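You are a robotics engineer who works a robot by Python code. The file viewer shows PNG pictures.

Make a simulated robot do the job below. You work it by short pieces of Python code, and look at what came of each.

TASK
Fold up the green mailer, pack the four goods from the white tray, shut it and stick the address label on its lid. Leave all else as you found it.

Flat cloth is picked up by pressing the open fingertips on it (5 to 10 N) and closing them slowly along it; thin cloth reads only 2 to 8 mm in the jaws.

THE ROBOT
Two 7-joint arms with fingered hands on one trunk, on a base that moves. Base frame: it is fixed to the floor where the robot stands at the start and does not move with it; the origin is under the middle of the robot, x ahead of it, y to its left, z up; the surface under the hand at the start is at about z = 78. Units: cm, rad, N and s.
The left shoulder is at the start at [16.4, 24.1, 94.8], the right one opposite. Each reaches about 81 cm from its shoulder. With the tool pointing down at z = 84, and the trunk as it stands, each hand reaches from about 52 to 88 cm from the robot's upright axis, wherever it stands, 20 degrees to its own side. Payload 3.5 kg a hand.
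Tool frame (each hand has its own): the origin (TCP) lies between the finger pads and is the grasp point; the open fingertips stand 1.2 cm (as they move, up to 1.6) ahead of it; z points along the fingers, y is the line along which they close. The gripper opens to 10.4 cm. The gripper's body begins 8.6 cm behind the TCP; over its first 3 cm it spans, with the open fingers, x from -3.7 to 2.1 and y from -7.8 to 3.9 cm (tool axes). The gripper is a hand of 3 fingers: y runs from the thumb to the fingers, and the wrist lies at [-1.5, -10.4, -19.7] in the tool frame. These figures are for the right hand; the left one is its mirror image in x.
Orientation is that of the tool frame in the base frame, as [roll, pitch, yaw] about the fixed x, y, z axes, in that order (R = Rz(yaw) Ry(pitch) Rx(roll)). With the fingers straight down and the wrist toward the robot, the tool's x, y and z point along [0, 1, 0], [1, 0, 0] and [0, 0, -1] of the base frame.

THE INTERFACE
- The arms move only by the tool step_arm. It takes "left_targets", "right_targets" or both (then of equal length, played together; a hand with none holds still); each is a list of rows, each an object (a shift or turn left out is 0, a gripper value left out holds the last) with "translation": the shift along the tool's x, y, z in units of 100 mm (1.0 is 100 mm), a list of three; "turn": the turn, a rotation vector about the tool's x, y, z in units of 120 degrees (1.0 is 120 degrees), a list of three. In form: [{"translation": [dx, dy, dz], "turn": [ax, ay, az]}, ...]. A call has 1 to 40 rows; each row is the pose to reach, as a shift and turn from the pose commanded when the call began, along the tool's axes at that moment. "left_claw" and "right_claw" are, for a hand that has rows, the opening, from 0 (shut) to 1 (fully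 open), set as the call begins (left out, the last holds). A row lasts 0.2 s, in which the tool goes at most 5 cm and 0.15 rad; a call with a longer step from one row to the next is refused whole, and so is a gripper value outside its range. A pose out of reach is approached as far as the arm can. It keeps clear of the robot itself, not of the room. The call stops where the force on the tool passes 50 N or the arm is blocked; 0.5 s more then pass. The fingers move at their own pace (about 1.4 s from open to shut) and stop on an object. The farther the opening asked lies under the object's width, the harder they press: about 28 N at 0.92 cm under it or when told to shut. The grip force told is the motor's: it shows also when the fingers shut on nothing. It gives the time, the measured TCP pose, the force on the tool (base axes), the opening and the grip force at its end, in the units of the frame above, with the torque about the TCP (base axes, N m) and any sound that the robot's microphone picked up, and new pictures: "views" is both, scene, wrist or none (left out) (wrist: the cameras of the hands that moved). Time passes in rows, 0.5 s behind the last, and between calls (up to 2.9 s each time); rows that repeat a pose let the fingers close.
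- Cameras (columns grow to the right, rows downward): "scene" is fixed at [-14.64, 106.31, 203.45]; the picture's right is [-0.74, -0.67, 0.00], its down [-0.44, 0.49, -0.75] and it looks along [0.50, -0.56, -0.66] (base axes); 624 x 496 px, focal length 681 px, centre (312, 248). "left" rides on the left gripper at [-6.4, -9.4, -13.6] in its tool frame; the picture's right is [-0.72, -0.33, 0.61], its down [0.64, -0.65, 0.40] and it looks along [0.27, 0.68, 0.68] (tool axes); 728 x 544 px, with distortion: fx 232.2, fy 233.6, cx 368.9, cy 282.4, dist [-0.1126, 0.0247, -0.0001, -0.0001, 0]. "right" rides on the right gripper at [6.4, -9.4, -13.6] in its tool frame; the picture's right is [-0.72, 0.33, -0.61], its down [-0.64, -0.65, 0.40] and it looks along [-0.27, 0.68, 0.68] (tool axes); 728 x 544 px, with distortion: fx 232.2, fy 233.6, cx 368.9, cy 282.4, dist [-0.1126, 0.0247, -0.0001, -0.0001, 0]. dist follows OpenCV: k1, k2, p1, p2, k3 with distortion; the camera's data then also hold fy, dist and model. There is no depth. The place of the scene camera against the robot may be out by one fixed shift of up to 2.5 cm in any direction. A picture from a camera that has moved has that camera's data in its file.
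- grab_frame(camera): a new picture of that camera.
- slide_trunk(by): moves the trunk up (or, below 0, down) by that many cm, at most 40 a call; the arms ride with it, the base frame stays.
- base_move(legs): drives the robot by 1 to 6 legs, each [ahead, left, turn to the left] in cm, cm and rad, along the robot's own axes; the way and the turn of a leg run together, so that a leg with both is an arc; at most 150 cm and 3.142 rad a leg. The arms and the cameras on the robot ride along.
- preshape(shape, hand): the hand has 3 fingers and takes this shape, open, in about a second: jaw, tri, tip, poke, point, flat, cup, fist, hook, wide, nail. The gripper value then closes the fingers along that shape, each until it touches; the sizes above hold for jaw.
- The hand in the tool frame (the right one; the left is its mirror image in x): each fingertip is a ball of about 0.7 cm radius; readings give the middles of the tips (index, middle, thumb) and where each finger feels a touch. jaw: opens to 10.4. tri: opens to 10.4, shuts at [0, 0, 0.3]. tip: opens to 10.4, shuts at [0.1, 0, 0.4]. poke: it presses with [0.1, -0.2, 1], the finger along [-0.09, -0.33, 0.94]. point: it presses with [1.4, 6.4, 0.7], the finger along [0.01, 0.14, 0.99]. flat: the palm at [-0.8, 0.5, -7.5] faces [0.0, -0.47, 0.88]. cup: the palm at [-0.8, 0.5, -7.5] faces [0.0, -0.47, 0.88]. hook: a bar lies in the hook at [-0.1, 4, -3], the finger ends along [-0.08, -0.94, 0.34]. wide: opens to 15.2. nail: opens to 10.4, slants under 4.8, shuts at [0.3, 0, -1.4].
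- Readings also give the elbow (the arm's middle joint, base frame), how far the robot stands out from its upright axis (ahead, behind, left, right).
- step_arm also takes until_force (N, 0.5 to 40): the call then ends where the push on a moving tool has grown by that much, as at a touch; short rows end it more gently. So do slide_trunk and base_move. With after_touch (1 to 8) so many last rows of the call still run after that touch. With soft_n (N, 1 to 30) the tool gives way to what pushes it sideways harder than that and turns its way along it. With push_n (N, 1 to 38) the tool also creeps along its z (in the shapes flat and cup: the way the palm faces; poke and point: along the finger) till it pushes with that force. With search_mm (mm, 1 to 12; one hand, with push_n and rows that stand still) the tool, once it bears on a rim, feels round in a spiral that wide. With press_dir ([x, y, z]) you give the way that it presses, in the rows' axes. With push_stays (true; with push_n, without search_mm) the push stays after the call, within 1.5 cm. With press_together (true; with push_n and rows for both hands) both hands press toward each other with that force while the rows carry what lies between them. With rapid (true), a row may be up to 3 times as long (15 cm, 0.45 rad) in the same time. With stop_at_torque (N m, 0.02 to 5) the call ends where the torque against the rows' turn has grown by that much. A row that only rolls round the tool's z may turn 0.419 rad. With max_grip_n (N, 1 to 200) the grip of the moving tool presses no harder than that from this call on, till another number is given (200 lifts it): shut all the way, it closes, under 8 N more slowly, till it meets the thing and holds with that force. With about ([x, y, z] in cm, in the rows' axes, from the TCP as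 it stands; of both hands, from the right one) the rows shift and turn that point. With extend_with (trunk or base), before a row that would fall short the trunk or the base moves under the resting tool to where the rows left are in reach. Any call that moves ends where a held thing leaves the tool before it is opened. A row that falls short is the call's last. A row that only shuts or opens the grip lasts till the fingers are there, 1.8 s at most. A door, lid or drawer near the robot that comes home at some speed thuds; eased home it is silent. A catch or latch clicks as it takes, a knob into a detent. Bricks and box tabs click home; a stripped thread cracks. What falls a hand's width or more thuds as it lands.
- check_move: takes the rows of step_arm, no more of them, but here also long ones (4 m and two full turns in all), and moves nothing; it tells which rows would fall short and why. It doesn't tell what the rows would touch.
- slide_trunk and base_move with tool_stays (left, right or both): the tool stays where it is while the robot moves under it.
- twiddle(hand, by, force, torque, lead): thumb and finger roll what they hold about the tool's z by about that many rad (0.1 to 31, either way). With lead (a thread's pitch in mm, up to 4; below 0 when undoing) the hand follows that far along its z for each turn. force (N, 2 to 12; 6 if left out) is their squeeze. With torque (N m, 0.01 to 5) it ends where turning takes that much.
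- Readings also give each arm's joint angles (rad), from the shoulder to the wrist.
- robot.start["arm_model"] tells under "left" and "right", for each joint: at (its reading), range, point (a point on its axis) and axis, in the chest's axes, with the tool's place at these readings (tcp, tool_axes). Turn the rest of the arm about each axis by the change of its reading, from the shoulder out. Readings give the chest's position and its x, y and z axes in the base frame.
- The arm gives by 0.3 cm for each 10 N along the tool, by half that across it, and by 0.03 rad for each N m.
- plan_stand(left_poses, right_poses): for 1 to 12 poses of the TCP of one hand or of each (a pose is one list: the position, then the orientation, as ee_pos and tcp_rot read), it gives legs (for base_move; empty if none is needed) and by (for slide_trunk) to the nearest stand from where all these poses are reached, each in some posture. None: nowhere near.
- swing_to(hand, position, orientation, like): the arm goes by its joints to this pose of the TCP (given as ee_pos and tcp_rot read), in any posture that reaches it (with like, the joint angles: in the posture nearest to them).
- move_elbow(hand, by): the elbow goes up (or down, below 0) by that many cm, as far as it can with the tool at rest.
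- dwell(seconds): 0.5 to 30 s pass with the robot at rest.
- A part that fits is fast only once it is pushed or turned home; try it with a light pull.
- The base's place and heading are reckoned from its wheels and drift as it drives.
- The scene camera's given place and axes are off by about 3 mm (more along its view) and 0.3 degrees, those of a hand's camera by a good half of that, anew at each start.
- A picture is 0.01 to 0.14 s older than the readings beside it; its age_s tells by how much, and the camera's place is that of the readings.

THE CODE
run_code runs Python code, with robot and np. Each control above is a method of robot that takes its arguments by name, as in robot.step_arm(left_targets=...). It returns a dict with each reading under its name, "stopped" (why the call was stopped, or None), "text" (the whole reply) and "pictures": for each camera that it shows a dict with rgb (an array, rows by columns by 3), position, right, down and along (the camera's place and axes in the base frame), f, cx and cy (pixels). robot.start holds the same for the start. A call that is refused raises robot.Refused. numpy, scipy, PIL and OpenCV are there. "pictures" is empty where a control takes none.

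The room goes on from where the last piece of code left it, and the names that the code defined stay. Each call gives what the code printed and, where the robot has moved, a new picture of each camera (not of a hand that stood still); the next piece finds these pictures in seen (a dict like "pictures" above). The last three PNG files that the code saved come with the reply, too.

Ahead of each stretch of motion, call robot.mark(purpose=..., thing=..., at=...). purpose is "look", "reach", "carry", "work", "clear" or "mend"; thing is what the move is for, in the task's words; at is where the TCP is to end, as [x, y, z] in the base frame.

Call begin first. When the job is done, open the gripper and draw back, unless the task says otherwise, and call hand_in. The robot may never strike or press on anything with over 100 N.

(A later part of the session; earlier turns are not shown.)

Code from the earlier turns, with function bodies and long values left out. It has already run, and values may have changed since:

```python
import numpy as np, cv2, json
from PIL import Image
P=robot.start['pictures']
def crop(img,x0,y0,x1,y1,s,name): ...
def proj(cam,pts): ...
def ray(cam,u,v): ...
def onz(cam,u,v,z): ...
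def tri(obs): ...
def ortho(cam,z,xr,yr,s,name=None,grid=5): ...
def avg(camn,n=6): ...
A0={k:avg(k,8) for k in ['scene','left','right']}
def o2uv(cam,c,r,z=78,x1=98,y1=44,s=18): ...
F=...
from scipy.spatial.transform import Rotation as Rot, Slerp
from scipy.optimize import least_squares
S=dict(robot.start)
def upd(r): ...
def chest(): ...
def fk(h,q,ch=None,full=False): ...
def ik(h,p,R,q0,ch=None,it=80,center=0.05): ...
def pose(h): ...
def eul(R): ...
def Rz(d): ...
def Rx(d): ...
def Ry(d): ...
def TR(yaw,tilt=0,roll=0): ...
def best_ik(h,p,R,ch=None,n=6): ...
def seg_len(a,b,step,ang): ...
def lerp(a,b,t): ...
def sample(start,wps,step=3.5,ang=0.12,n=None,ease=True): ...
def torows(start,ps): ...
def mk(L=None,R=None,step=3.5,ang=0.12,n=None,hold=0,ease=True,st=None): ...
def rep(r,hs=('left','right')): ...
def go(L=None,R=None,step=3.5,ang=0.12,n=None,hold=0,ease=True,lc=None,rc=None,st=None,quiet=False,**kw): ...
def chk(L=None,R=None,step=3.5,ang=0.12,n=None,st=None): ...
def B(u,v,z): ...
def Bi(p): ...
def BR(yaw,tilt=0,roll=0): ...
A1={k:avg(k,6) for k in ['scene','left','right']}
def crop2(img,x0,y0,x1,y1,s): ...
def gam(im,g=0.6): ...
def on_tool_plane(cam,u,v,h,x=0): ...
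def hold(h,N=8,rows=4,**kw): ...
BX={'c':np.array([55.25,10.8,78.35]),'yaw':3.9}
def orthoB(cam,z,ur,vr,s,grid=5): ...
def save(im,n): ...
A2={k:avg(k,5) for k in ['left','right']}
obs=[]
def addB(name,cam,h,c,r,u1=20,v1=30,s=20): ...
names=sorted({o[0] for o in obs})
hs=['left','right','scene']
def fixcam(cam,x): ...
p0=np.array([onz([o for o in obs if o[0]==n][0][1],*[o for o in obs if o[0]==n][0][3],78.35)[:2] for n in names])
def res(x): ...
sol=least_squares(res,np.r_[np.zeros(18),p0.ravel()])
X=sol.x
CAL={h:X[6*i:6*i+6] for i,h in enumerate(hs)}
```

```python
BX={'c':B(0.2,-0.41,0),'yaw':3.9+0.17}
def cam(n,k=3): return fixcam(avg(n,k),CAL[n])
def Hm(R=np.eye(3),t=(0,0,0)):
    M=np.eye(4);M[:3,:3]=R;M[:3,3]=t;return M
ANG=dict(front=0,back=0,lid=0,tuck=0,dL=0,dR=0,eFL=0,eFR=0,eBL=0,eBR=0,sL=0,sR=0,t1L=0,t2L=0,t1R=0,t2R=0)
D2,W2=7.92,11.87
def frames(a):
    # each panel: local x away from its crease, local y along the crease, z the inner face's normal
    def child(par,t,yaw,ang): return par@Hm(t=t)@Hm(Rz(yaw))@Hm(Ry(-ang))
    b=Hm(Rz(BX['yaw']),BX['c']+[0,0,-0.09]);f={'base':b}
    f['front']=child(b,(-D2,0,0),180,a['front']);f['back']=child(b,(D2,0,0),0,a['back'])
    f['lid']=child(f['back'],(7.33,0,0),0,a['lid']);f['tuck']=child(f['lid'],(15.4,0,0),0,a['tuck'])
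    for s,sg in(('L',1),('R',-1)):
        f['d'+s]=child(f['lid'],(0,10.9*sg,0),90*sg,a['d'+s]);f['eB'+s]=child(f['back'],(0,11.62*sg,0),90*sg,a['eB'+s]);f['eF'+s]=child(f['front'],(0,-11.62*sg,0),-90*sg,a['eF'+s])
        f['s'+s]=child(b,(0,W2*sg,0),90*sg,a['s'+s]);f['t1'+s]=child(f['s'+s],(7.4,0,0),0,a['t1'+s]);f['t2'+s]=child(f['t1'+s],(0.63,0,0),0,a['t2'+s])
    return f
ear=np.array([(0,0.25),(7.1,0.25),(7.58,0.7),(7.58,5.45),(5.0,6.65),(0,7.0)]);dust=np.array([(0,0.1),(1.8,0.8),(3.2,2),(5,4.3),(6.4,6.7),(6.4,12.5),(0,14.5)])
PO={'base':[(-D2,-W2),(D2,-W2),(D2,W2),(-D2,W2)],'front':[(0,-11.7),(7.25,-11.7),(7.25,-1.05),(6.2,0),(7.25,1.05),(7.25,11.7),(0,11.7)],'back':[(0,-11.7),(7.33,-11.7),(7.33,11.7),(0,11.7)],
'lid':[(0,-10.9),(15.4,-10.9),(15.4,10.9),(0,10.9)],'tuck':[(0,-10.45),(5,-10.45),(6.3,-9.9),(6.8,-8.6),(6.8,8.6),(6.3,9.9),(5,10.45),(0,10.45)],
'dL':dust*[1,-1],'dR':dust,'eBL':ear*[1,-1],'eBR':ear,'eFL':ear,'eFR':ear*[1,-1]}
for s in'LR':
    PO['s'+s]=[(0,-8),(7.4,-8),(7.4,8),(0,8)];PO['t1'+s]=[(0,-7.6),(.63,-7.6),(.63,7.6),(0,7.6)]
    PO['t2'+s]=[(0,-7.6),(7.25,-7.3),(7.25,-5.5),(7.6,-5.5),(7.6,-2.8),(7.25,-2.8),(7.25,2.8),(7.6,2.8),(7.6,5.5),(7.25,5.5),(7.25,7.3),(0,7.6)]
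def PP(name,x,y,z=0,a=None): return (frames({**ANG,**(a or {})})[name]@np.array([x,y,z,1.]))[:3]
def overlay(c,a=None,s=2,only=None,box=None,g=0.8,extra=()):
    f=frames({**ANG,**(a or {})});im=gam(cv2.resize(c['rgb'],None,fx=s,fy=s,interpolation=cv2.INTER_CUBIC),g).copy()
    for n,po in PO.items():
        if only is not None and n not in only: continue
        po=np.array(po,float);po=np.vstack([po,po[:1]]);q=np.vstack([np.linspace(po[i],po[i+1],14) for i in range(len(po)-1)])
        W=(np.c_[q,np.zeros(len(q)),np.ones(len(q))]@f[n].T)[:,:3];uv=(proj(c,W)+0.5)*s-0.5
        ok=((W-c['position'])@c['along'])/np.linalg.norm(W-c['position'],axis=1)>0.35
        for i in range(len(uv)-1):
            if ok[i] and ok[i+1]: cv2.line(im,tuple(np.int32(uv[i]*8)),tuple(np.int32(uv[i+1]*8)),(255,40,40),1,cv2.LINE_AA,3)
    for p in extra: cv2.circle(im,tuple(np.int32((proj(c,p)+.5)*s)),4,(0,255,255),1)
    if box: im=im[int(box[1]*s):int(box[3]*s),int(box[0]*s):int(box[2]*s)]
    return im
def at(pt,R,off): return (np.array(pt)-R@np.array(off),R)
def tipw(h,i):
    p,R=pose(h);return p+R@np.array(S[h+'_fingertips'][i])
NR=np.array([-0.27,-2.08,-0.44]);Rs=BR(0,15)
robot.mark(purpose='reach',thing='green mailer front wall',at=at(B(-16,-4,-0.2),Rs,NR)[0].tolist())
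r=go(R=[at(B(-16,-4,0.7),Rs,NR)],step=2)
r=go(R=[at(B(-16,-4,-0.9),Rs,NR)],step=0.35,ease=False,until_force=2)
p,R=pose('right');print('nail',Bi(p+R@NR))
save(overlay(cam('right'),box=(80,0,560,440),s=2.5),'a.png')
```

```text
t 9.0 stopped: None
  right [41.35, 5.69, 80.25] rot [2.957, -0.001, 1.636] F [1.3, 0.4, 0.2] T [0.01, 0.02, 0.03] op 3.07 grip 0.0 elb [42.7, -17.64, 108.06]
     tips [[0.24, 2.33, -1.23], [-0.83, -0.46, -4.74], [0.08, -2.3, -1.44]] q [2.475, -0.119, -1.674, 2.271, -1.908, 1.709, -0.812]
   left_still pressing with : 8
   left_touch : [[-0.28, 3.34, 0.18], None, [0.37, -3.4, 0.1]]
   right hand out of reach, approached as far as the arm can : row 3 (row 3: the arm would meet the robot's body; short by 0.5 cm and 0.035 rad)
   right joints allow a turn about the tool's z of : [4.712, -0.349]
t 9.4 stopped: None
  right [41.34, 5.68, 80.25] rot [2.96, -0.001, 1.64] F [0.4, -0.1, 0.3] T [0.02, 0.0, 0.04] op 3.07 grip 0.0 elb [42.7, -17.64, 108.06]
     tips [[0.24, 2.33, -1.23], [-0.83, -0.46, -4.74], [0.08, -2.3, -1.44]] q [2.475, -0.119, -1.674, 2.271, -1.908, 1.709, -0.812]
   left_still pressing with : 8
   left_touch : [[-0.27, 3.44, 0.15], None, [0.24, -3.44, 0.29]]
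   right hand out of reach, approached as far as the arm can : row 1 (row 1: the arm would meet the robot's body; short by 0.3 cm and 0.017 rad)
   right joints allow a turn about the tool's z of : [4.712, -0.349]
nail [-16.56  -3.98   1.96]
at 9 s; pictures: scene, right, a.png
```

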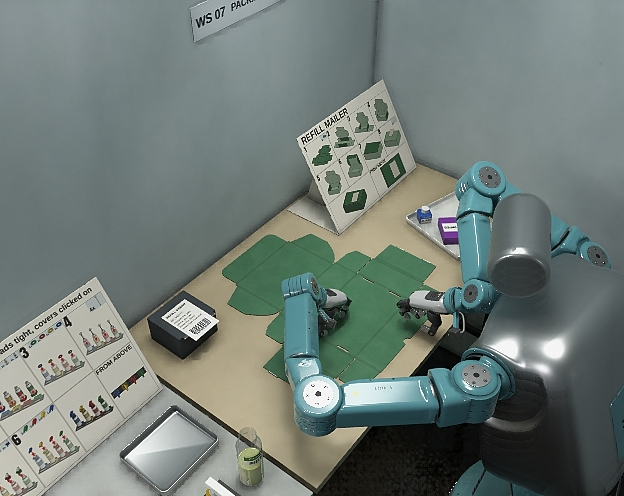

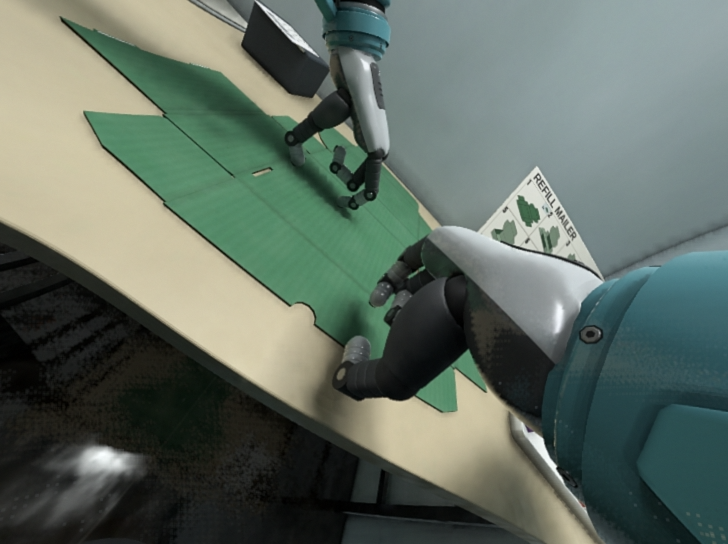

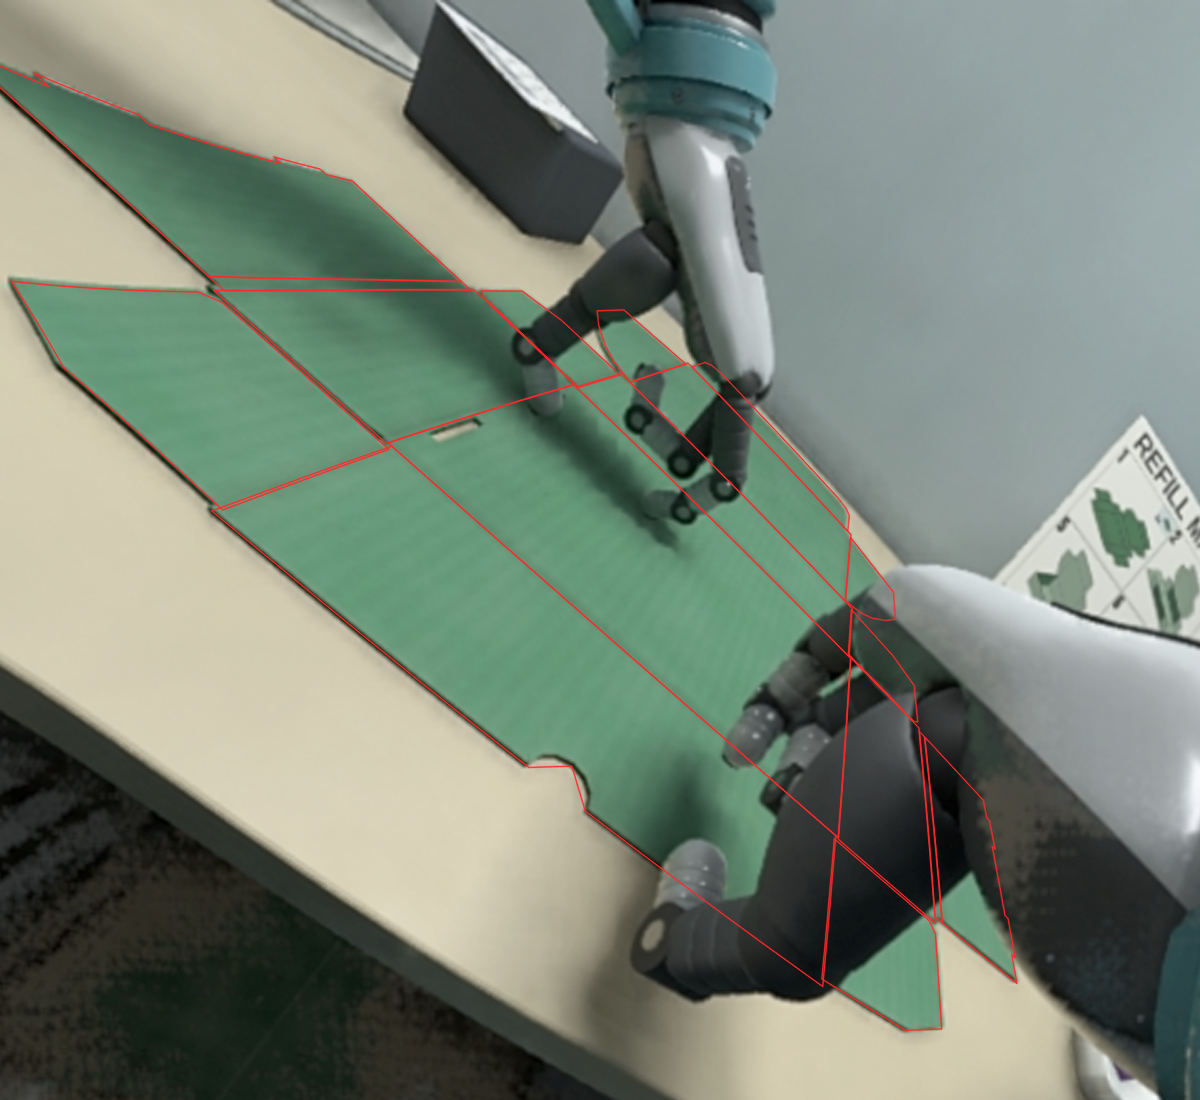

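```python
for yaw,tilt,v in [(0,8,-4),(0,10,-8),(15,10,-5),(20,12,-5),(25,15,-5)]:
    Rs=BR(yaw,tilt);print(yaw,tilt,v)
    r=robot.check_move(**mk(R=[at(B(-16,v,0.7),Rs,NR),at(B(-16,v,-0.6),Rs,NR),at(B(-14,v,-0.6),Rs,NR),at(B(-12,v,5),Rs,NR),at(B(-4,v,5),Rs,NR)],step=1.5));print(r['text'][:400])
```

```text
0 8 -4
every row is in reach
right fingertips at the last pose, as now bent (base frame): [[56.0, 7.0, 84.7], [52.9, 5.7, 87.7], [51.4, 6.6, 84.3]]
0 10 -8
right hand would fall short: row 1, 2, 3, 4 (row 1: the arm would meet the robot's body; short by 0.7 cm and 0.0 rad; another posture of the arm reaches the last pose; with extend_with the robot looks for a place from which the rows are in reach)
right fingertips at the last pose, as now bent (base frame): [[56.2, 3.0, 84.9], [53.1, 1.6, 87.7], [51.7, 2.6, 84.3]]
15 10 -5
every row is in reach
right fingertips at the last pose, as now bent (base frame): [[55.7, 7.0, 84.8], [53.0, 4.9, 87.7], [51.4, 5.5, 84.3]]
20 12 -5
right hand would fall short: row 1, 2, 3, 4, 5 (row 1: the arm would meet the robot's body; short by 0.2 cm and 0.052 rad; another posture of the arm reaches the last pose; with extend_with the robot looks for a place from which the rows are in reach)
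right fingertips at the last pose, as now bent (base frame): [[55.4, 7.3, 85.0], [52.8, 4.9, 87.8], [51.3, 5.4, 84.2]]
25 15 -5
right hand would fall short: row 1, 2, 3, 4, 5, 6, 7 (row 1: the arm would meet the robot's body; short by 0.1 cm and 0.052 rad; another posture of the arm reaches the last pose; with extend_with the robot looks for a place from which the rows are in reach)
right fingertips at the last pose, as now bent (base frame): [[55.2, 7.6, 85.2], [52.7, 4.9, 87.8], [51.2, 5.4, 84.2]]
at 9 s; pictures: scene
```

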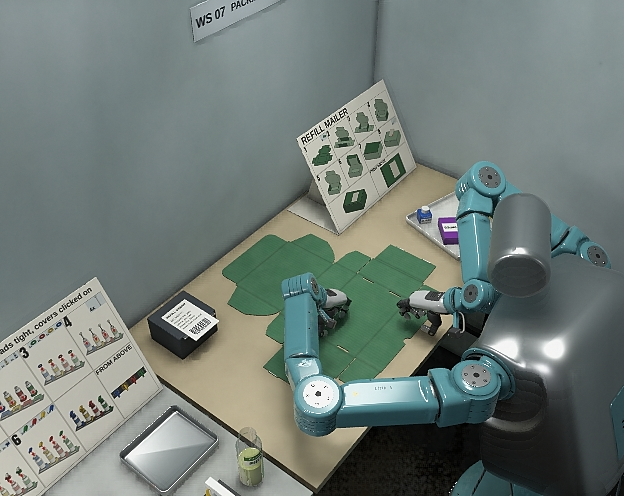

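```python
Rs=BR(0,7)
r=go(R=[at(B(-15.9,-3.8,0.5),Rs,NR),at(B(-15.9,-3.8,-0.9),Rs,NR)],step=0.4,ease=False,until_force=2)
p,R=pose('right');print('nail',Bi(p+R@NR))
```

```text
t 11.8 stopped: stopped in row 8 (right hand): the force on the tool changed by as much as was asked; the commanded pose now lies on the row's line, as far along as the tool got
  right [42.03, 5.84, 77.63] rot [3.02, 0.006, 1.639] F [0.6, -0.9, 0.6] T [0.0, 0.03, -0.02] op 3.08 grip 0.1 elb [44.86, -18.42, 103.74]
     tips [[0.24, 2.33, -1.23], [-0.83, -0.46, -4.74], [0.2, -2.44, -1.46]] q [2.29, -0.089, -1.684, 2.238, -2.011, 1.766, -0.895]
   left_still pressing with : 8
   left_touch : [[-0.34, 3.52, 0.08], None, [0.34, -3.46, 0.09]]
   right_touch : [None, None, [-0.13, -2.64, -0.69]]
   right joints allow a turn about the tool's z of : [4.712, -1.571]
   stopped in row 8 (right hand) : the force on the tool changed by as much as was asked; the commanded pose now lies on the row's line, as far along as the tool got
nail [-15.86  -3.86  -0.53]
at 12 s; pictures: scene, right
```

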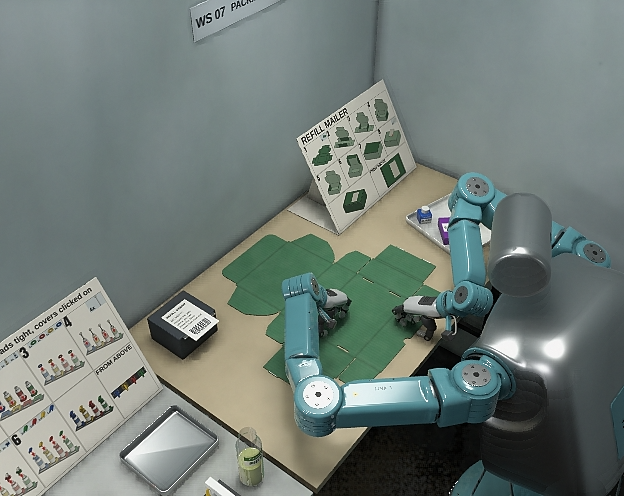

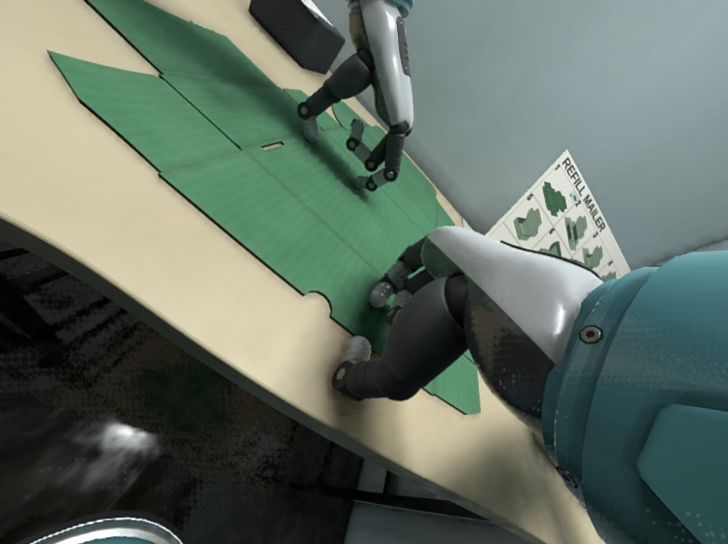

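```python
robot.mark(purpose='work',thing='green mailer front wall',at=(pose('right')[0]+Rz(BX['yaw'])@[1.6,0,0]).tolist())
p,R=pose('right')
r=go(R=[(p+Rz(BX['yaw'])@[1.6,0,0],R)],step=0.3,ease=False,push_n=2.5,press_dir=(R.T@[0,0,-1.]).tolist())
a=overlay(cam('right'),box=(260,250,460,430),s=4,only=[]);b=overlay(cam('left'),box=(330,40,530,220),s=4,only=['front'])
save(np.hstack([a,b]),'a.png')
```

```text
t 13.5 stopped: None
  right [43.6, 6.01, 77.61] rot [3.024, 0.006, 1.641] F [-4.8, -1.3, 3.3] T [0.0, 0.09, 0.01] op 3.13 grip 0.1 elb [44.93, -19.4, 103.24]
     tips [[0.24, 2.33, -1.23], [-0.83, -0.46, -4.74], [0.06, -2.39, -1.52]] q [2.29, -0.061, -1.696, 2.206, -2.026, 1.731, -0.948]
   left_still pressing with : 8
   left_touch : [[-0.29, 3.42, 0.16], None, [0.57, -3.59, 0.09]]
   right_touch : [None, None, [-0.23, -2.37, -0.73]]
   right joints allow a turn about the tool's z of : [4.887, -1.571]
at 14 s; pictures: scene, right, a.png
```

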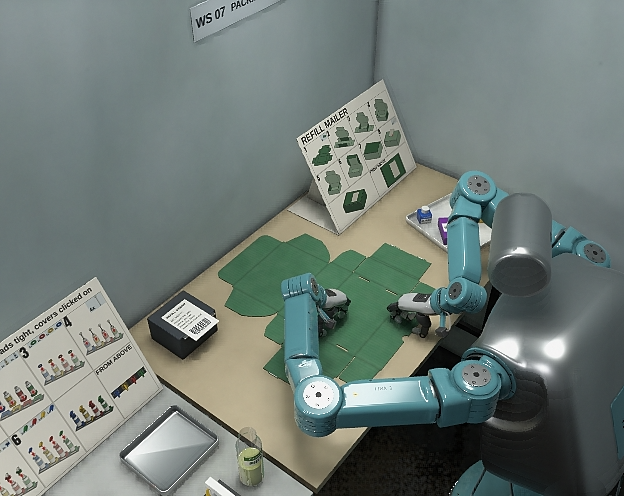

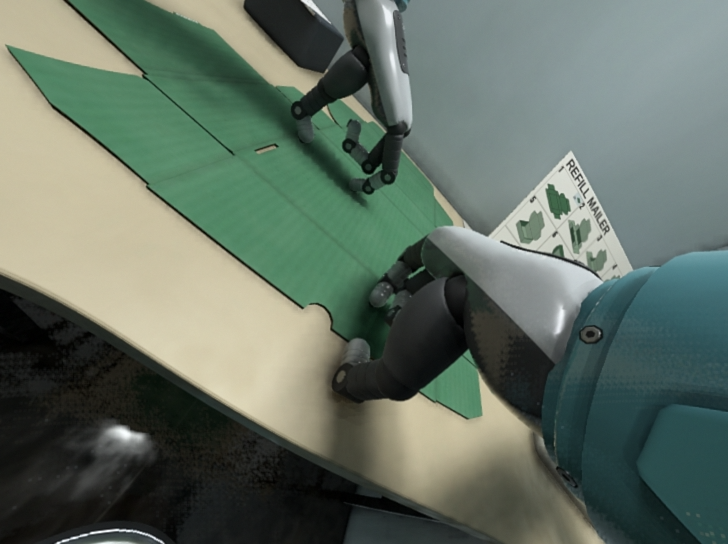

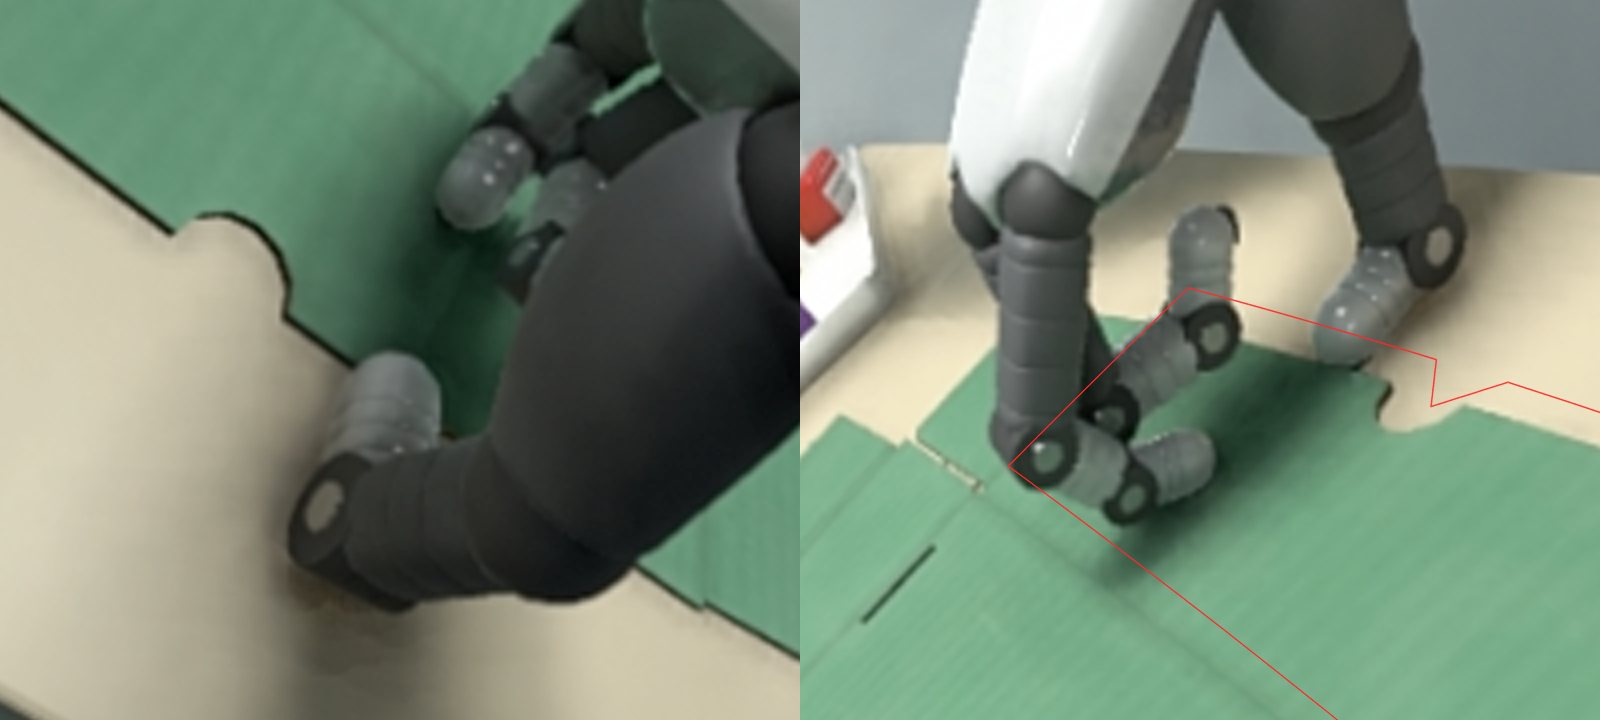

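```python
from scipy.ndimage import map_coordinates, distance_transform_edt, gaussian_filter
def greenness(rgb):
    f=rgb.astype(float)+8;return (f[...,1]-np.maximum(f[...,0],f[...,2]))/f.sum(-1)
def tanmask(rgb):
    f=rgb.astype(float);return (f[...,0]>f[...,2]+12)&(f[...,0]>=f[...,1]-4)&(f[...,0]>90)
def edge_dt(c):
    rgb=cv2.resize(c['rgb'],None,fx=2,fy=2,interpolation=cv2.INTER_CUBIC).astype(float)
    g=(rgb[...,1]-rgb[...,0]>0.5*38*rgb[...,1]/140)&(rgb[...,1]>rgb[...,2]+6)&(rgb[...,1]>45)
    t=cv2.dilate(tanmask(rgb).astype(np.uint8),np.ones((11,11)))>0
    e=g&~(cv2.erode(g.astype(np.uint8),np.ones((3,3)))>0)&t
    return distance_transform_edt(~e)/2
def outline(names=None):
    out=[]
    segs={'front':[1,4],'tuck':[0,1,2,3,4,5,6],'dL':[2,3,4,5],'dR':[2,3,4,5],'eFL':[2,3,4],'eFR':[2,3,4],'eBL':[2,3,4],'eBR':[2,3,4],'t2L':[0,5,10],'t2R':[0,5,10]}
    for n,ii in segs.items():
        if names and n not in names: continue
        po=np.array(PO[n],float)
        for i in ii:
            a,b=po[i],po[(i+1)%len(po)];k=max(2,int(np.linalg.norm(b-a)/0.7))
            out+=[(n,np.r_[a+(b-a)*t,0.09,1]) for t in np.linspace(0.1,0.9,k)]
    return out
def fitflat(cs,names=None,init=(0,0,0),free=()):
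    ol=outline(names);dts=[edge_dt(c) for c in cs];B0=dict(BX)
    def res(x):
        BX['c']=B0['c']+[x[0],x[1],0];BX['yaw']=B0['yaw']+x[2];f=frames({**ANG,**dict(zip(free,x[3:]))})
        W=np.array([(f[n]@p)[:3] for n,p in ol]);o=[]
        for c,dt in zip(cs,dts):
            uv=(proj(c,W)+.5)*2-.5;o.append(np.minimum(map_coordinates(dt,[uv[:,1],uv[:,0]],order=1,cval=30),30))
        return np.concatenate(o)
    x=np.r_[np.array(init,float),[ANG[k] for k in free]]
    for fs in(8,3,1): x=least_squares(res,x,loss='cauchy',f_scale=fs,diff_step=None,x_scale=1).x
    r=res(x);print('box',BX,'d',x,'inliers',(r<1.5).sum(),'of',len(r));ANG.update(dict(zip(free,x[3:])))
cl,cr=cam('left'),cam('right')
fitflat([cl,cr],init=(0.8,0.8,4))
p,R=pose('right');e0,e1=R.T@(PP('front',7.25,-10,0.09)-p),R.T@(PP('front',7.25,10,0.09)-p)
print('edge in tool frame at x=-0.1',e0+(e1-e0)*(-0.1-e0[0])/(e1[0]-e0[0]),S['right_fingertips'])
save(np.hstack([overlay(cr,s=1.5,box=(0,0,520,450)),overlay(cl,s=1.5,box=(200,50,728,500))]),'a.png')
save(np.hstack([gam(crop2(cam('right',8)['rgb'],325,325,385,405,11),0.5),gam(crop2(cam('left',8)['rgb'],440,80,500,160,11),0.6)]),'b.png')
```

```text
box {'c': array([56.21, 10.49, 78.35]), 'yaw': np.float64(6.20428295202756)} d [0.73 0.08 2.13] inliers 174 of 496
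edge in tool frame at x=-0.1 [-0.1  -2.05 -0.99] [[0.24, 2.33, -1.23], [-0.83, -0.46, -4.74], [0.06, -2.39, -1.52]]
at 14 s; pictures: a.png, b.png
```

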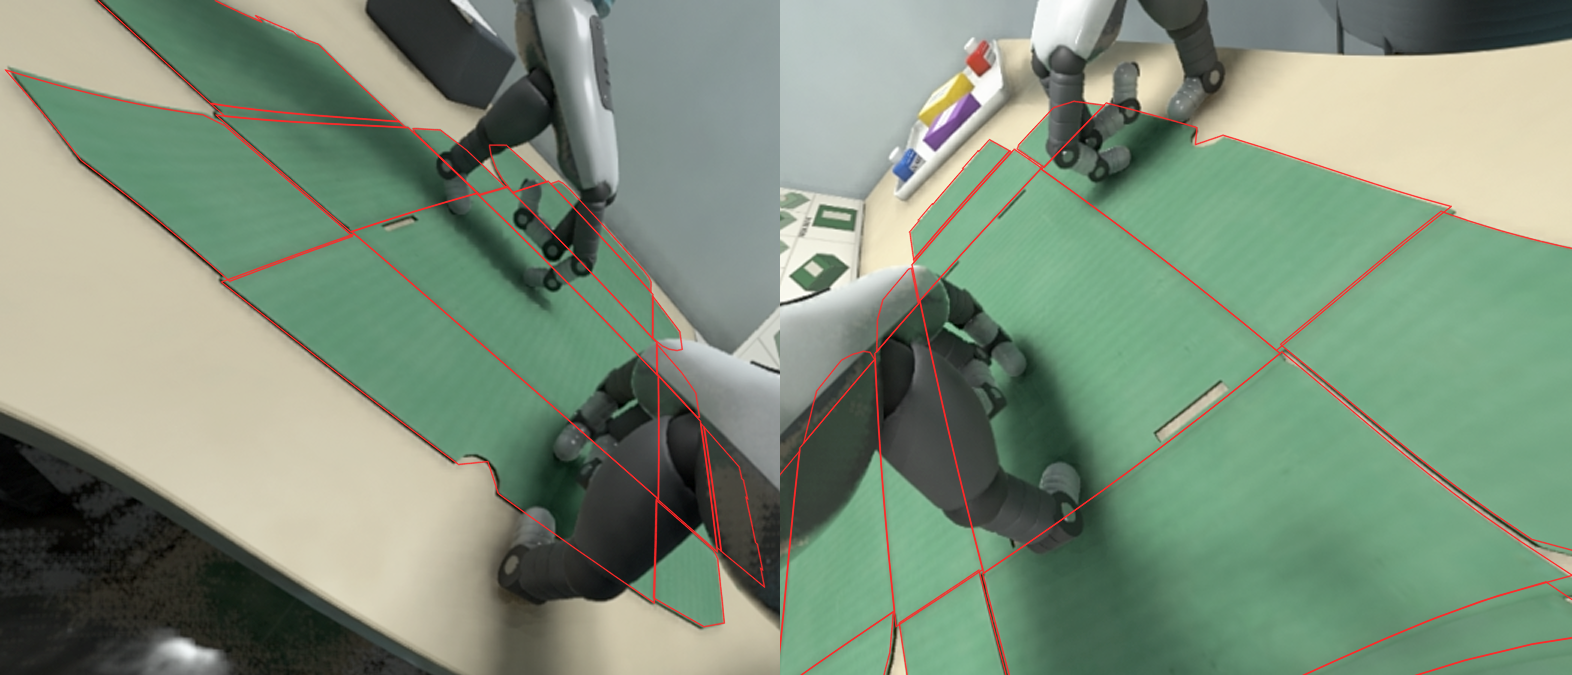

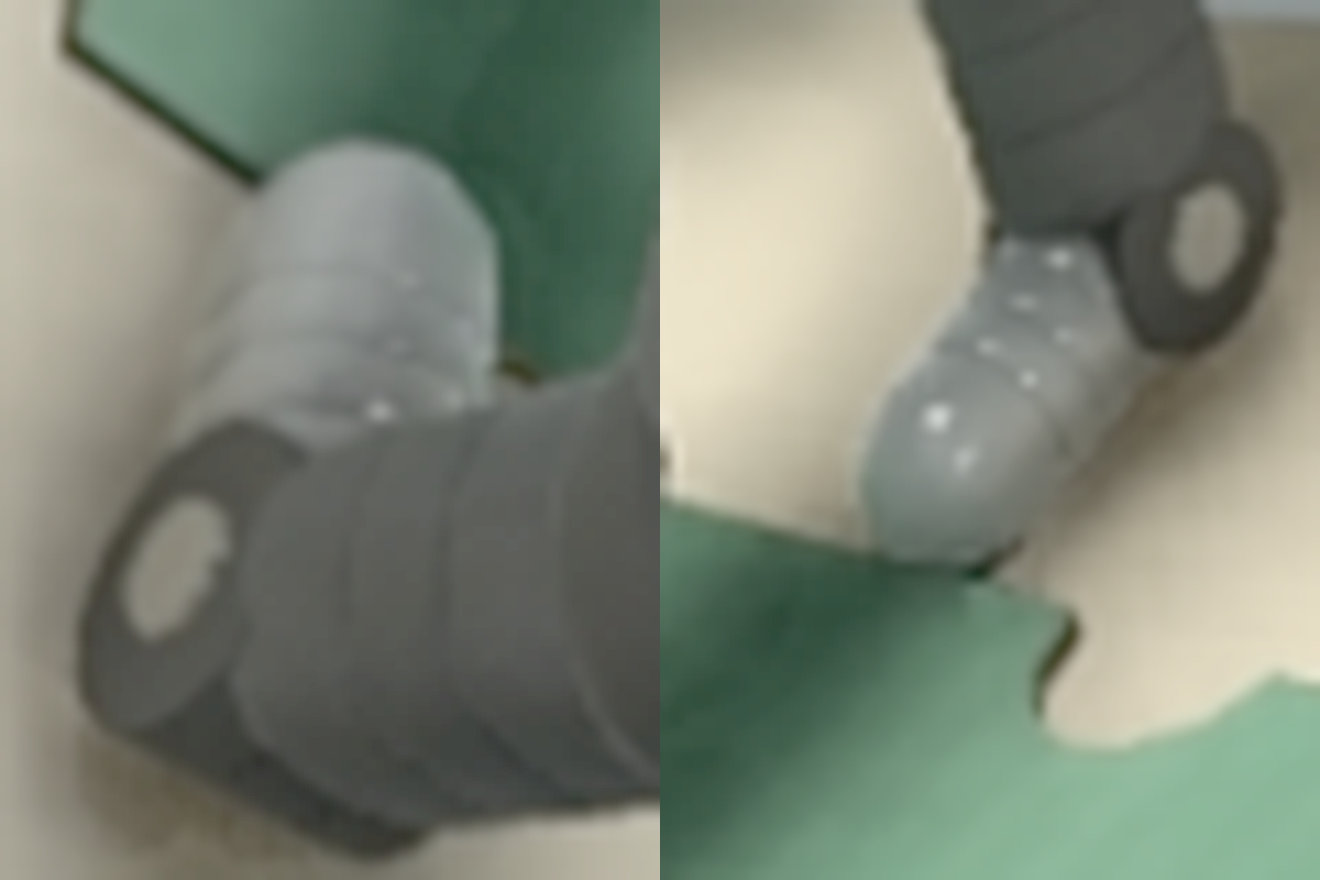

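```python
r=hold('left',15,rows=3)
p,R=pose('right');U=Rz(BX['yaw'])[:,0];Z=np.array([0,0,1.])
robot.mark(purpose='work',thing='green mailer front wall',at=(p+U*0.75+Z*2.2).tolist())
w=[(p+U*(0.35*min(1,(t+1)/3)+7.25*(1-np.cos(np.radians(t*3))))+Z*7.25*np.sin(np.radians(t*3)),R) for t in range(0,7)]
r=go(R=w,step=0.45,ease=False)
a=overlay(cam('right'),box=(220,210,460,430),s=3.5,only=['front']);b=overlay(cam('left'),box=(330,0,570,220),s=3.5,only=['front'])
save(np.hstack([a,b]),'a.png')
```

```text
t 14.6 stopped: None
  left [56.89, 18.01, 78.43] rot [3.137, -0.002, 0.078] F [2.8, 2.9, 15.3] T [0.08, -0.07, -0.13] op 5.71 grip 0.0 elb [36.65, 46.81, 94.5]
     tips [[-0.02, 3.64, -0.74], [0.93, -0.22, -4.72], [0.07, -3.63, -0.88]] q [1.946, 0.934, -1.415, 1.745, 1.99, -1.197, -0.74]
   left_mean force : [2.95, 2.1, 12.98]
   left_still pressing with : 15
   left_touch : [[-0.31, 3.57, 0.14], None, [0.48, -3.44, 0.11]]
   right_mean force : [-4.89, -1.22, 2.82]
   right_touch : [None, None, [-0.18, -2.25, -0.67]]
   left joints allow a turn about the tool's z of : [2.443, -3.665]
t 17.0 stopped: None
  right [44.49, 5.97, 79.88] rot [3.016, 0.005, 1.639] F [0.2, 0.6, 0.5] T [-0.02, 0.03, 0.03] op 3.06 grip 0.1 elb [44.88, -20.27, 104.73]
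     tips [[0.24, 2.33, -1.23], [-0.83, -0.46, -4.74], [0.19, -2.3, -1.44]] q [2.314, -0.028, -1.653, 2.182, -1.997, 1.726, -1.009]
   left_still pressing with : 15
   left_touch : [[-0.26, 3.49, 0.15], None, [0.31, -3.35, 0.04]]
   right joints allow a turn about the tool's z of : [4.887, -1.396]
at 17 s; pictures: scene, right, a.png
```

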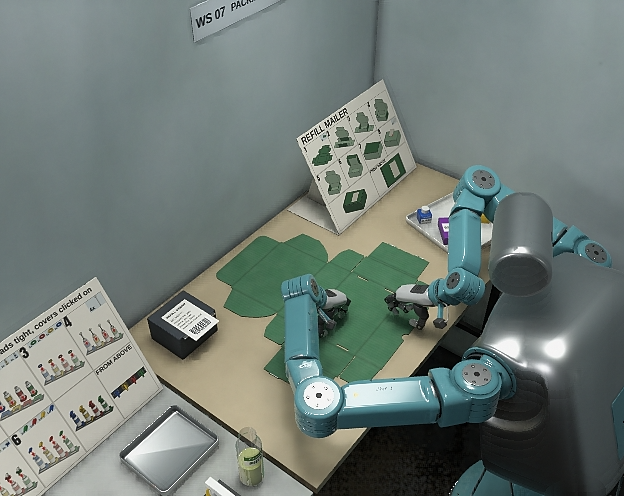

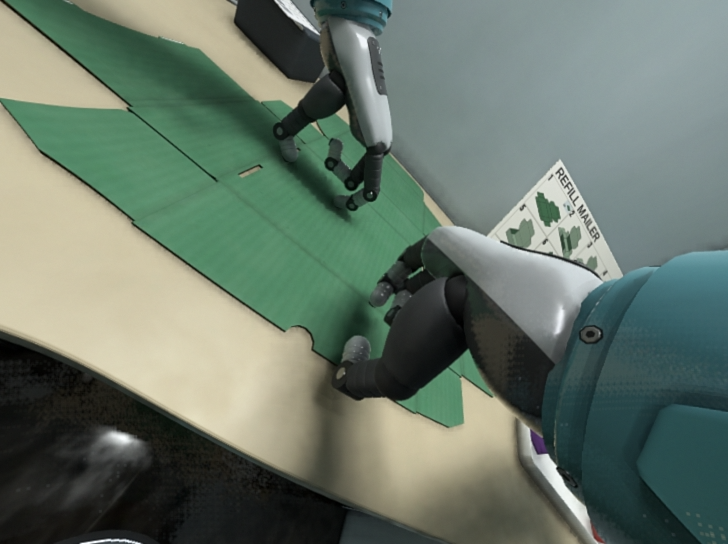

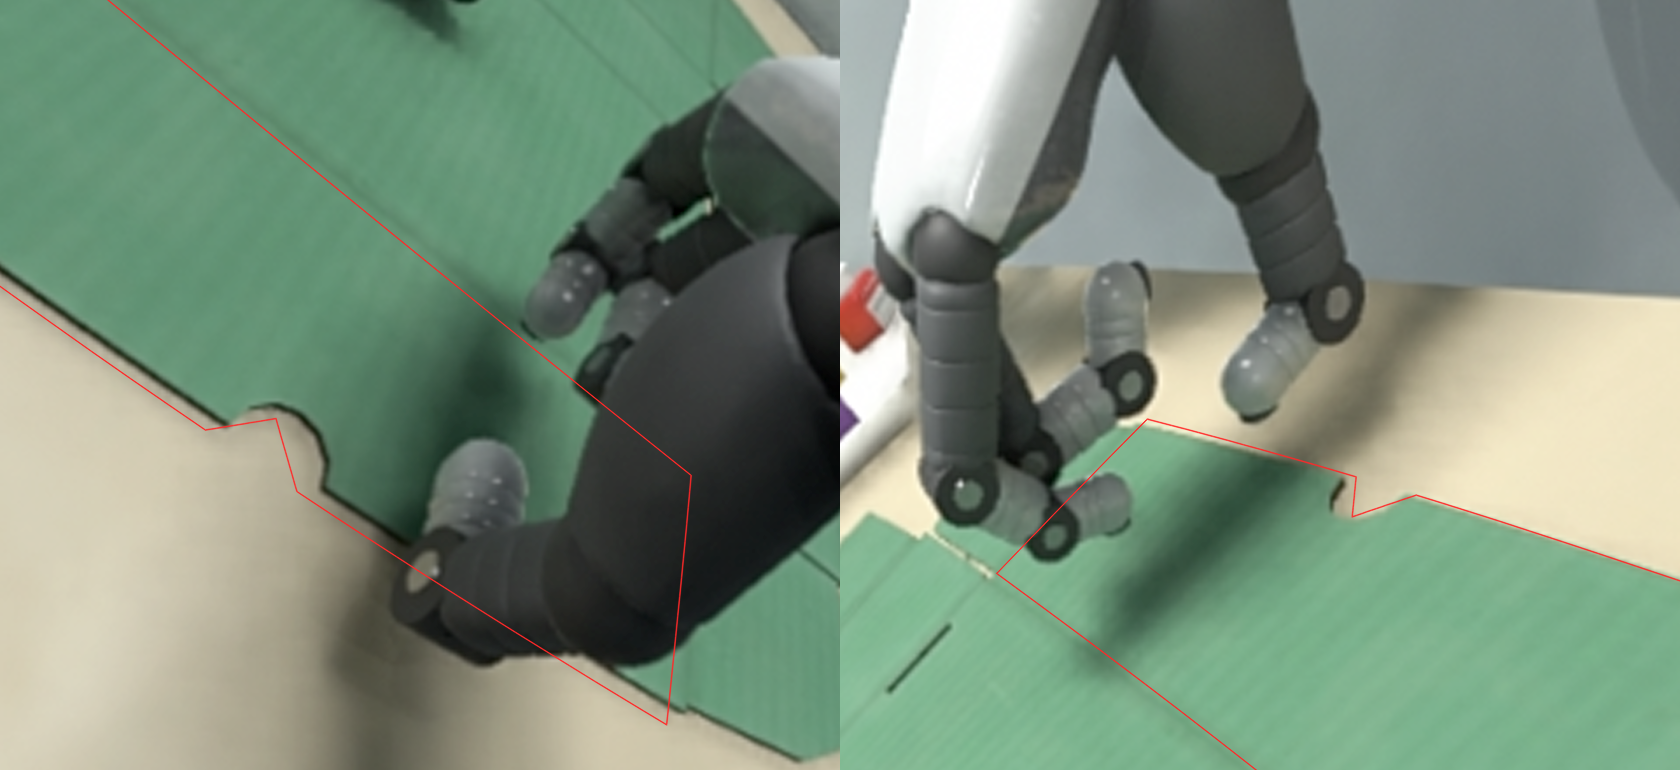

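```python
cl,cr=cam('left'),cam('right')
fitflat([cl,cr],init=(0.3,0,1))
c0r,c0l,c0s=fixcam(A0['right'],CAL['right']),fixcam(A0['left'],CAL['left']),fixcam(A0['scene'],CAL['scene'])
def tp(c,u,v,p,R,x=0):
    d=ray(c,u,v);n=R[:,0];t=(x-(c['position']-p)@n)/(d@n);return R.T@(c['position']+t*d-p)
ps,Rs0=np.array(robot.start['right_ee_pos']),Rot.from_euler('xyz',robot.start['right_tcp_rot']).as_matrix()
im=gam(crop2(A0['scene']['rgb'],375,190,475,275,10),0.6).copy()
for y in range(-12,9,2):
    for z in range(-20,3,2):
        uv=(proj(c0s,ps+Rs0@[0,y,z])+.5-[375,190])*10;cv2.circle(im,tuple(np.int32(uv)),2 if (y or z) else 5,(255,0,0),-1)
        if z==2:cv2.putText(im,str(y),tuple(np.int32(uv)),0,.5,(255,0,0))
        if y==8:cv2.putText(im,str(z),tuple(np.int32(uv)),0,.5,(255,0,0))
save(im,'a.png')
save(np.hstack([ortho(cr,78,(25,50),(-12,36),16),ortho(cl,78,(25,50),(-12,36),16)]),'b.png')
save(ortho(c0l,78,(25,50),(-12,56),16),'c.png')
```

```text
box {'c': array([56.46, 10.37, 78.35]), 'yaw': np.float64(6.926404886634594)} d [ 0.26 -0.12  0.72] inliers 196 of 496
at 17 s; pictures: a.png, b.png, c.png
```

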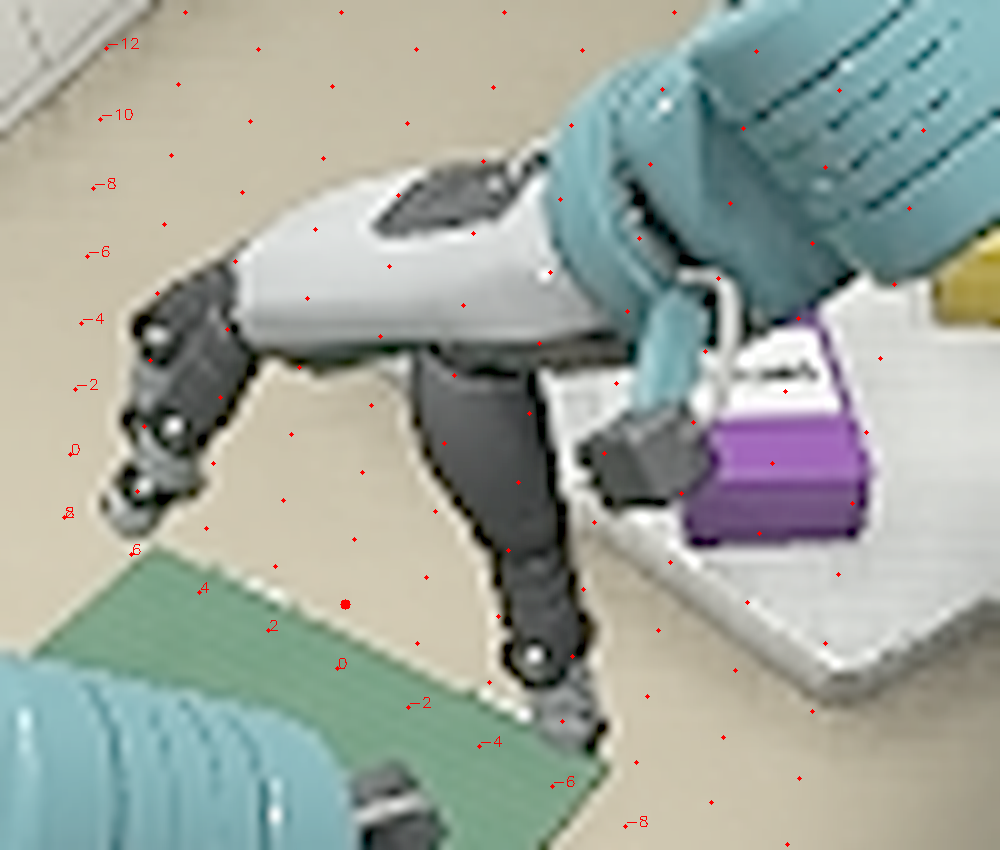

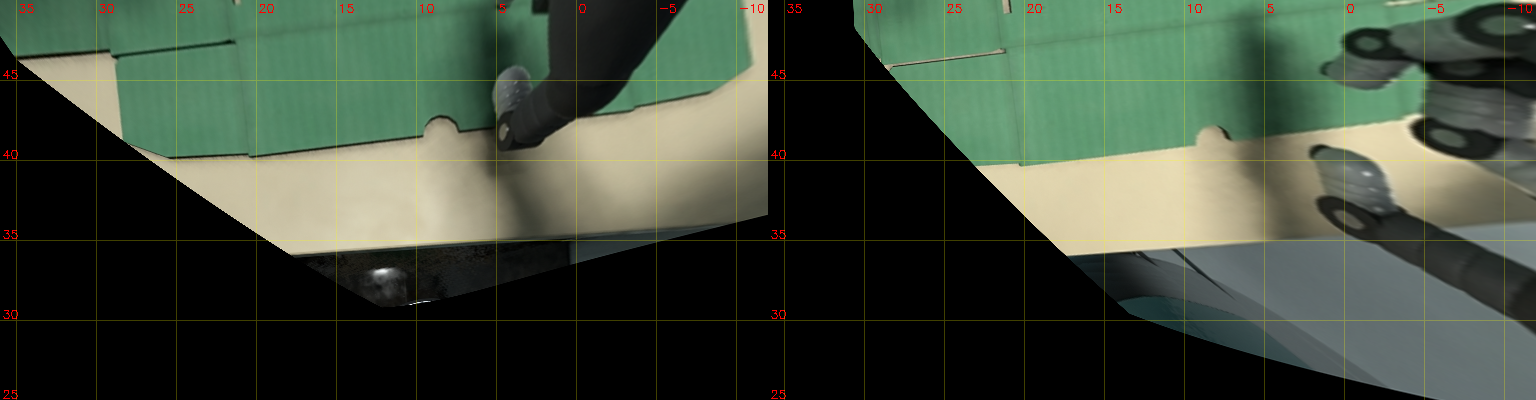

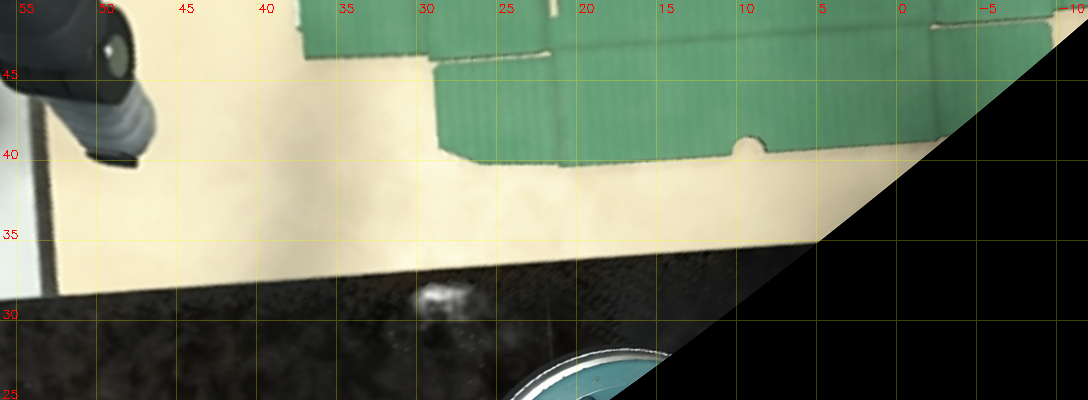

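```python
robot.mark(purpose='work',thing='green mailer',at=B(2.5,7,1).tolist())
r=go(L=[(B(2.3,7,2.0),BR(-90))],n=3,ease=False,lc=1.0,quiet=True)
r=go(L=[(B(2.5,7,0.6),BR(-90))],step=0.5,ease=False,until_force=3)
r=hold('left',10,rows=3)
```

```text
t 19.1 stopped: None
  left [58.28, 17.57, 79.14] rot [-3.139, 0.005, 0.118] F [-0.5, 0.1, 2.5] T [-0.04, 0.01, -0.04] op 9.2 grip 0.0 elb [37.37, 46.02, 95.29]
     tips [[-0.13, 5.96, 0.23], [0.93, -0.22, -4.72], [0.09, -6.01, 0.13]] q [1.957, 0.899, -1.412, 1.698, 1.976, -1.204, -0.7]
   left_touch : [[-0.02, 5.94, 0.78], None, [-0.04, -5.96, 0.74]]
   left joints allow a turn about the tool's z of : [2.443, -3.84]
t 20.5 stopped: None
  left [58.21, 17.74, 79.08] rot [-3.139, 0.004, 0.118] F [-0.8, 1.1, 8.8] T [0.06, 0.02, -0.06] op 9.62 grip 0.1 elb [37.06, 45.66, 94.89]
     tips [[0.03, 5.92, 0.2], [0.93, -0.22, -4.72], [0.03, -5.92, 0.06]] q [1.951, 0.901, -1.41, 1.7, 1.972, -1.203, -0.702]
   left_mean force : [-1.29, 0.7, 7.63]
   left_still pressing with : 10
   left_touch : [[0.06, 5.96, 0.67], None, [-0.19, -6.2, 0.67]]
   right_mean force : [0.04, -0.1, 0.19]
   left joints allow a turn about the tool's z of : [2.443, -3.665]
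at 21 s; pictures: scene, left
```

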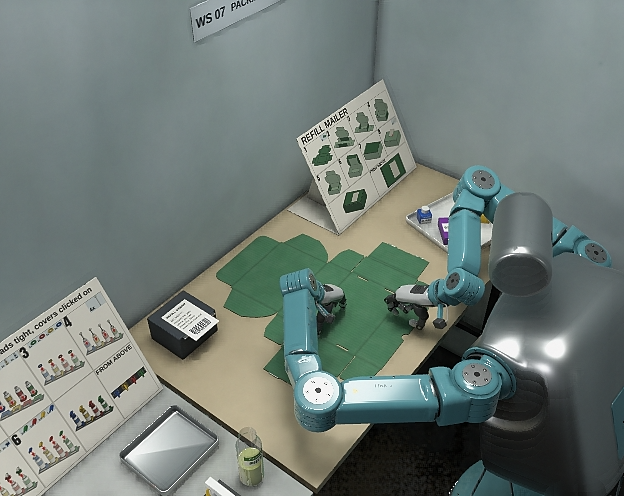

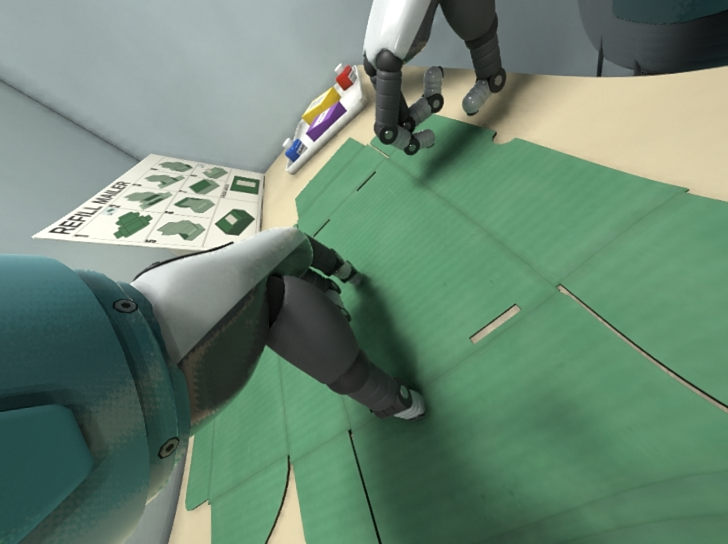

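```python
p,R=pose('left')
robot.mark(purpose='carry',thing='green mailer',at=(p+[-18,0,0]).tolist())
r=upd(robot.base_move(legs=[[-18,0,0]]));rep(r);print(S['robot x, y, heading'],S['chest position'])
d=pose('left')[0]-p;d[2]=0;BX['c']=BX['c']+d
cl,cr=cam('left'),cam('right')
save(np.hstack([overlay(cr,s=1.5,box=(0,0,520,450)),overlay(cl,s=1.5,box=(200,50,728,500))]),'a.png')
```

```text
t 23.4 stopped: None
  left [39.37, 17.65, 79.32] rot [3.126, 0.002, 0.119] F [-2.2, 2.1, 15.7] T [-0.52, 0.03, -0.02] op 8.65 grip 0.1 elb [18.33, 46.28, 94.72]
     tips [[-0.16, 4.88, 0.53], [0.93, -0.22, -4.72], [-0.18, -5.49, 0.22]] q [1.946, 0.911, -1.401, 1.703, 1.984, -1.192, -0.709]
  right [25.75, 5.9, 79.84] rot [3.018, 0.005, 1.635] F [0.3, -0.8, 0.6] T [-0.01, -0.02, 0.0] op 3.06 grip 0.1 elb [25.84, -20.35, 104.52]
     tips [[0.24, 2.33, -1.23], [-0.83, -0.46, -4.74], [0.19, -2.3, -1.44]] q [2.314, -0.03, -1.655, 2.18, -1.997, 1.726, -1.009]
   left_touch : [[-0.48, 5.49, 1.16], None, [-0.31, -5.88, 0.92]]
[-19.03, 0.33, -0.001] [-4.49, -0.0, 95.92]
at 26 s; pictures: scene, right, left, a.png
```

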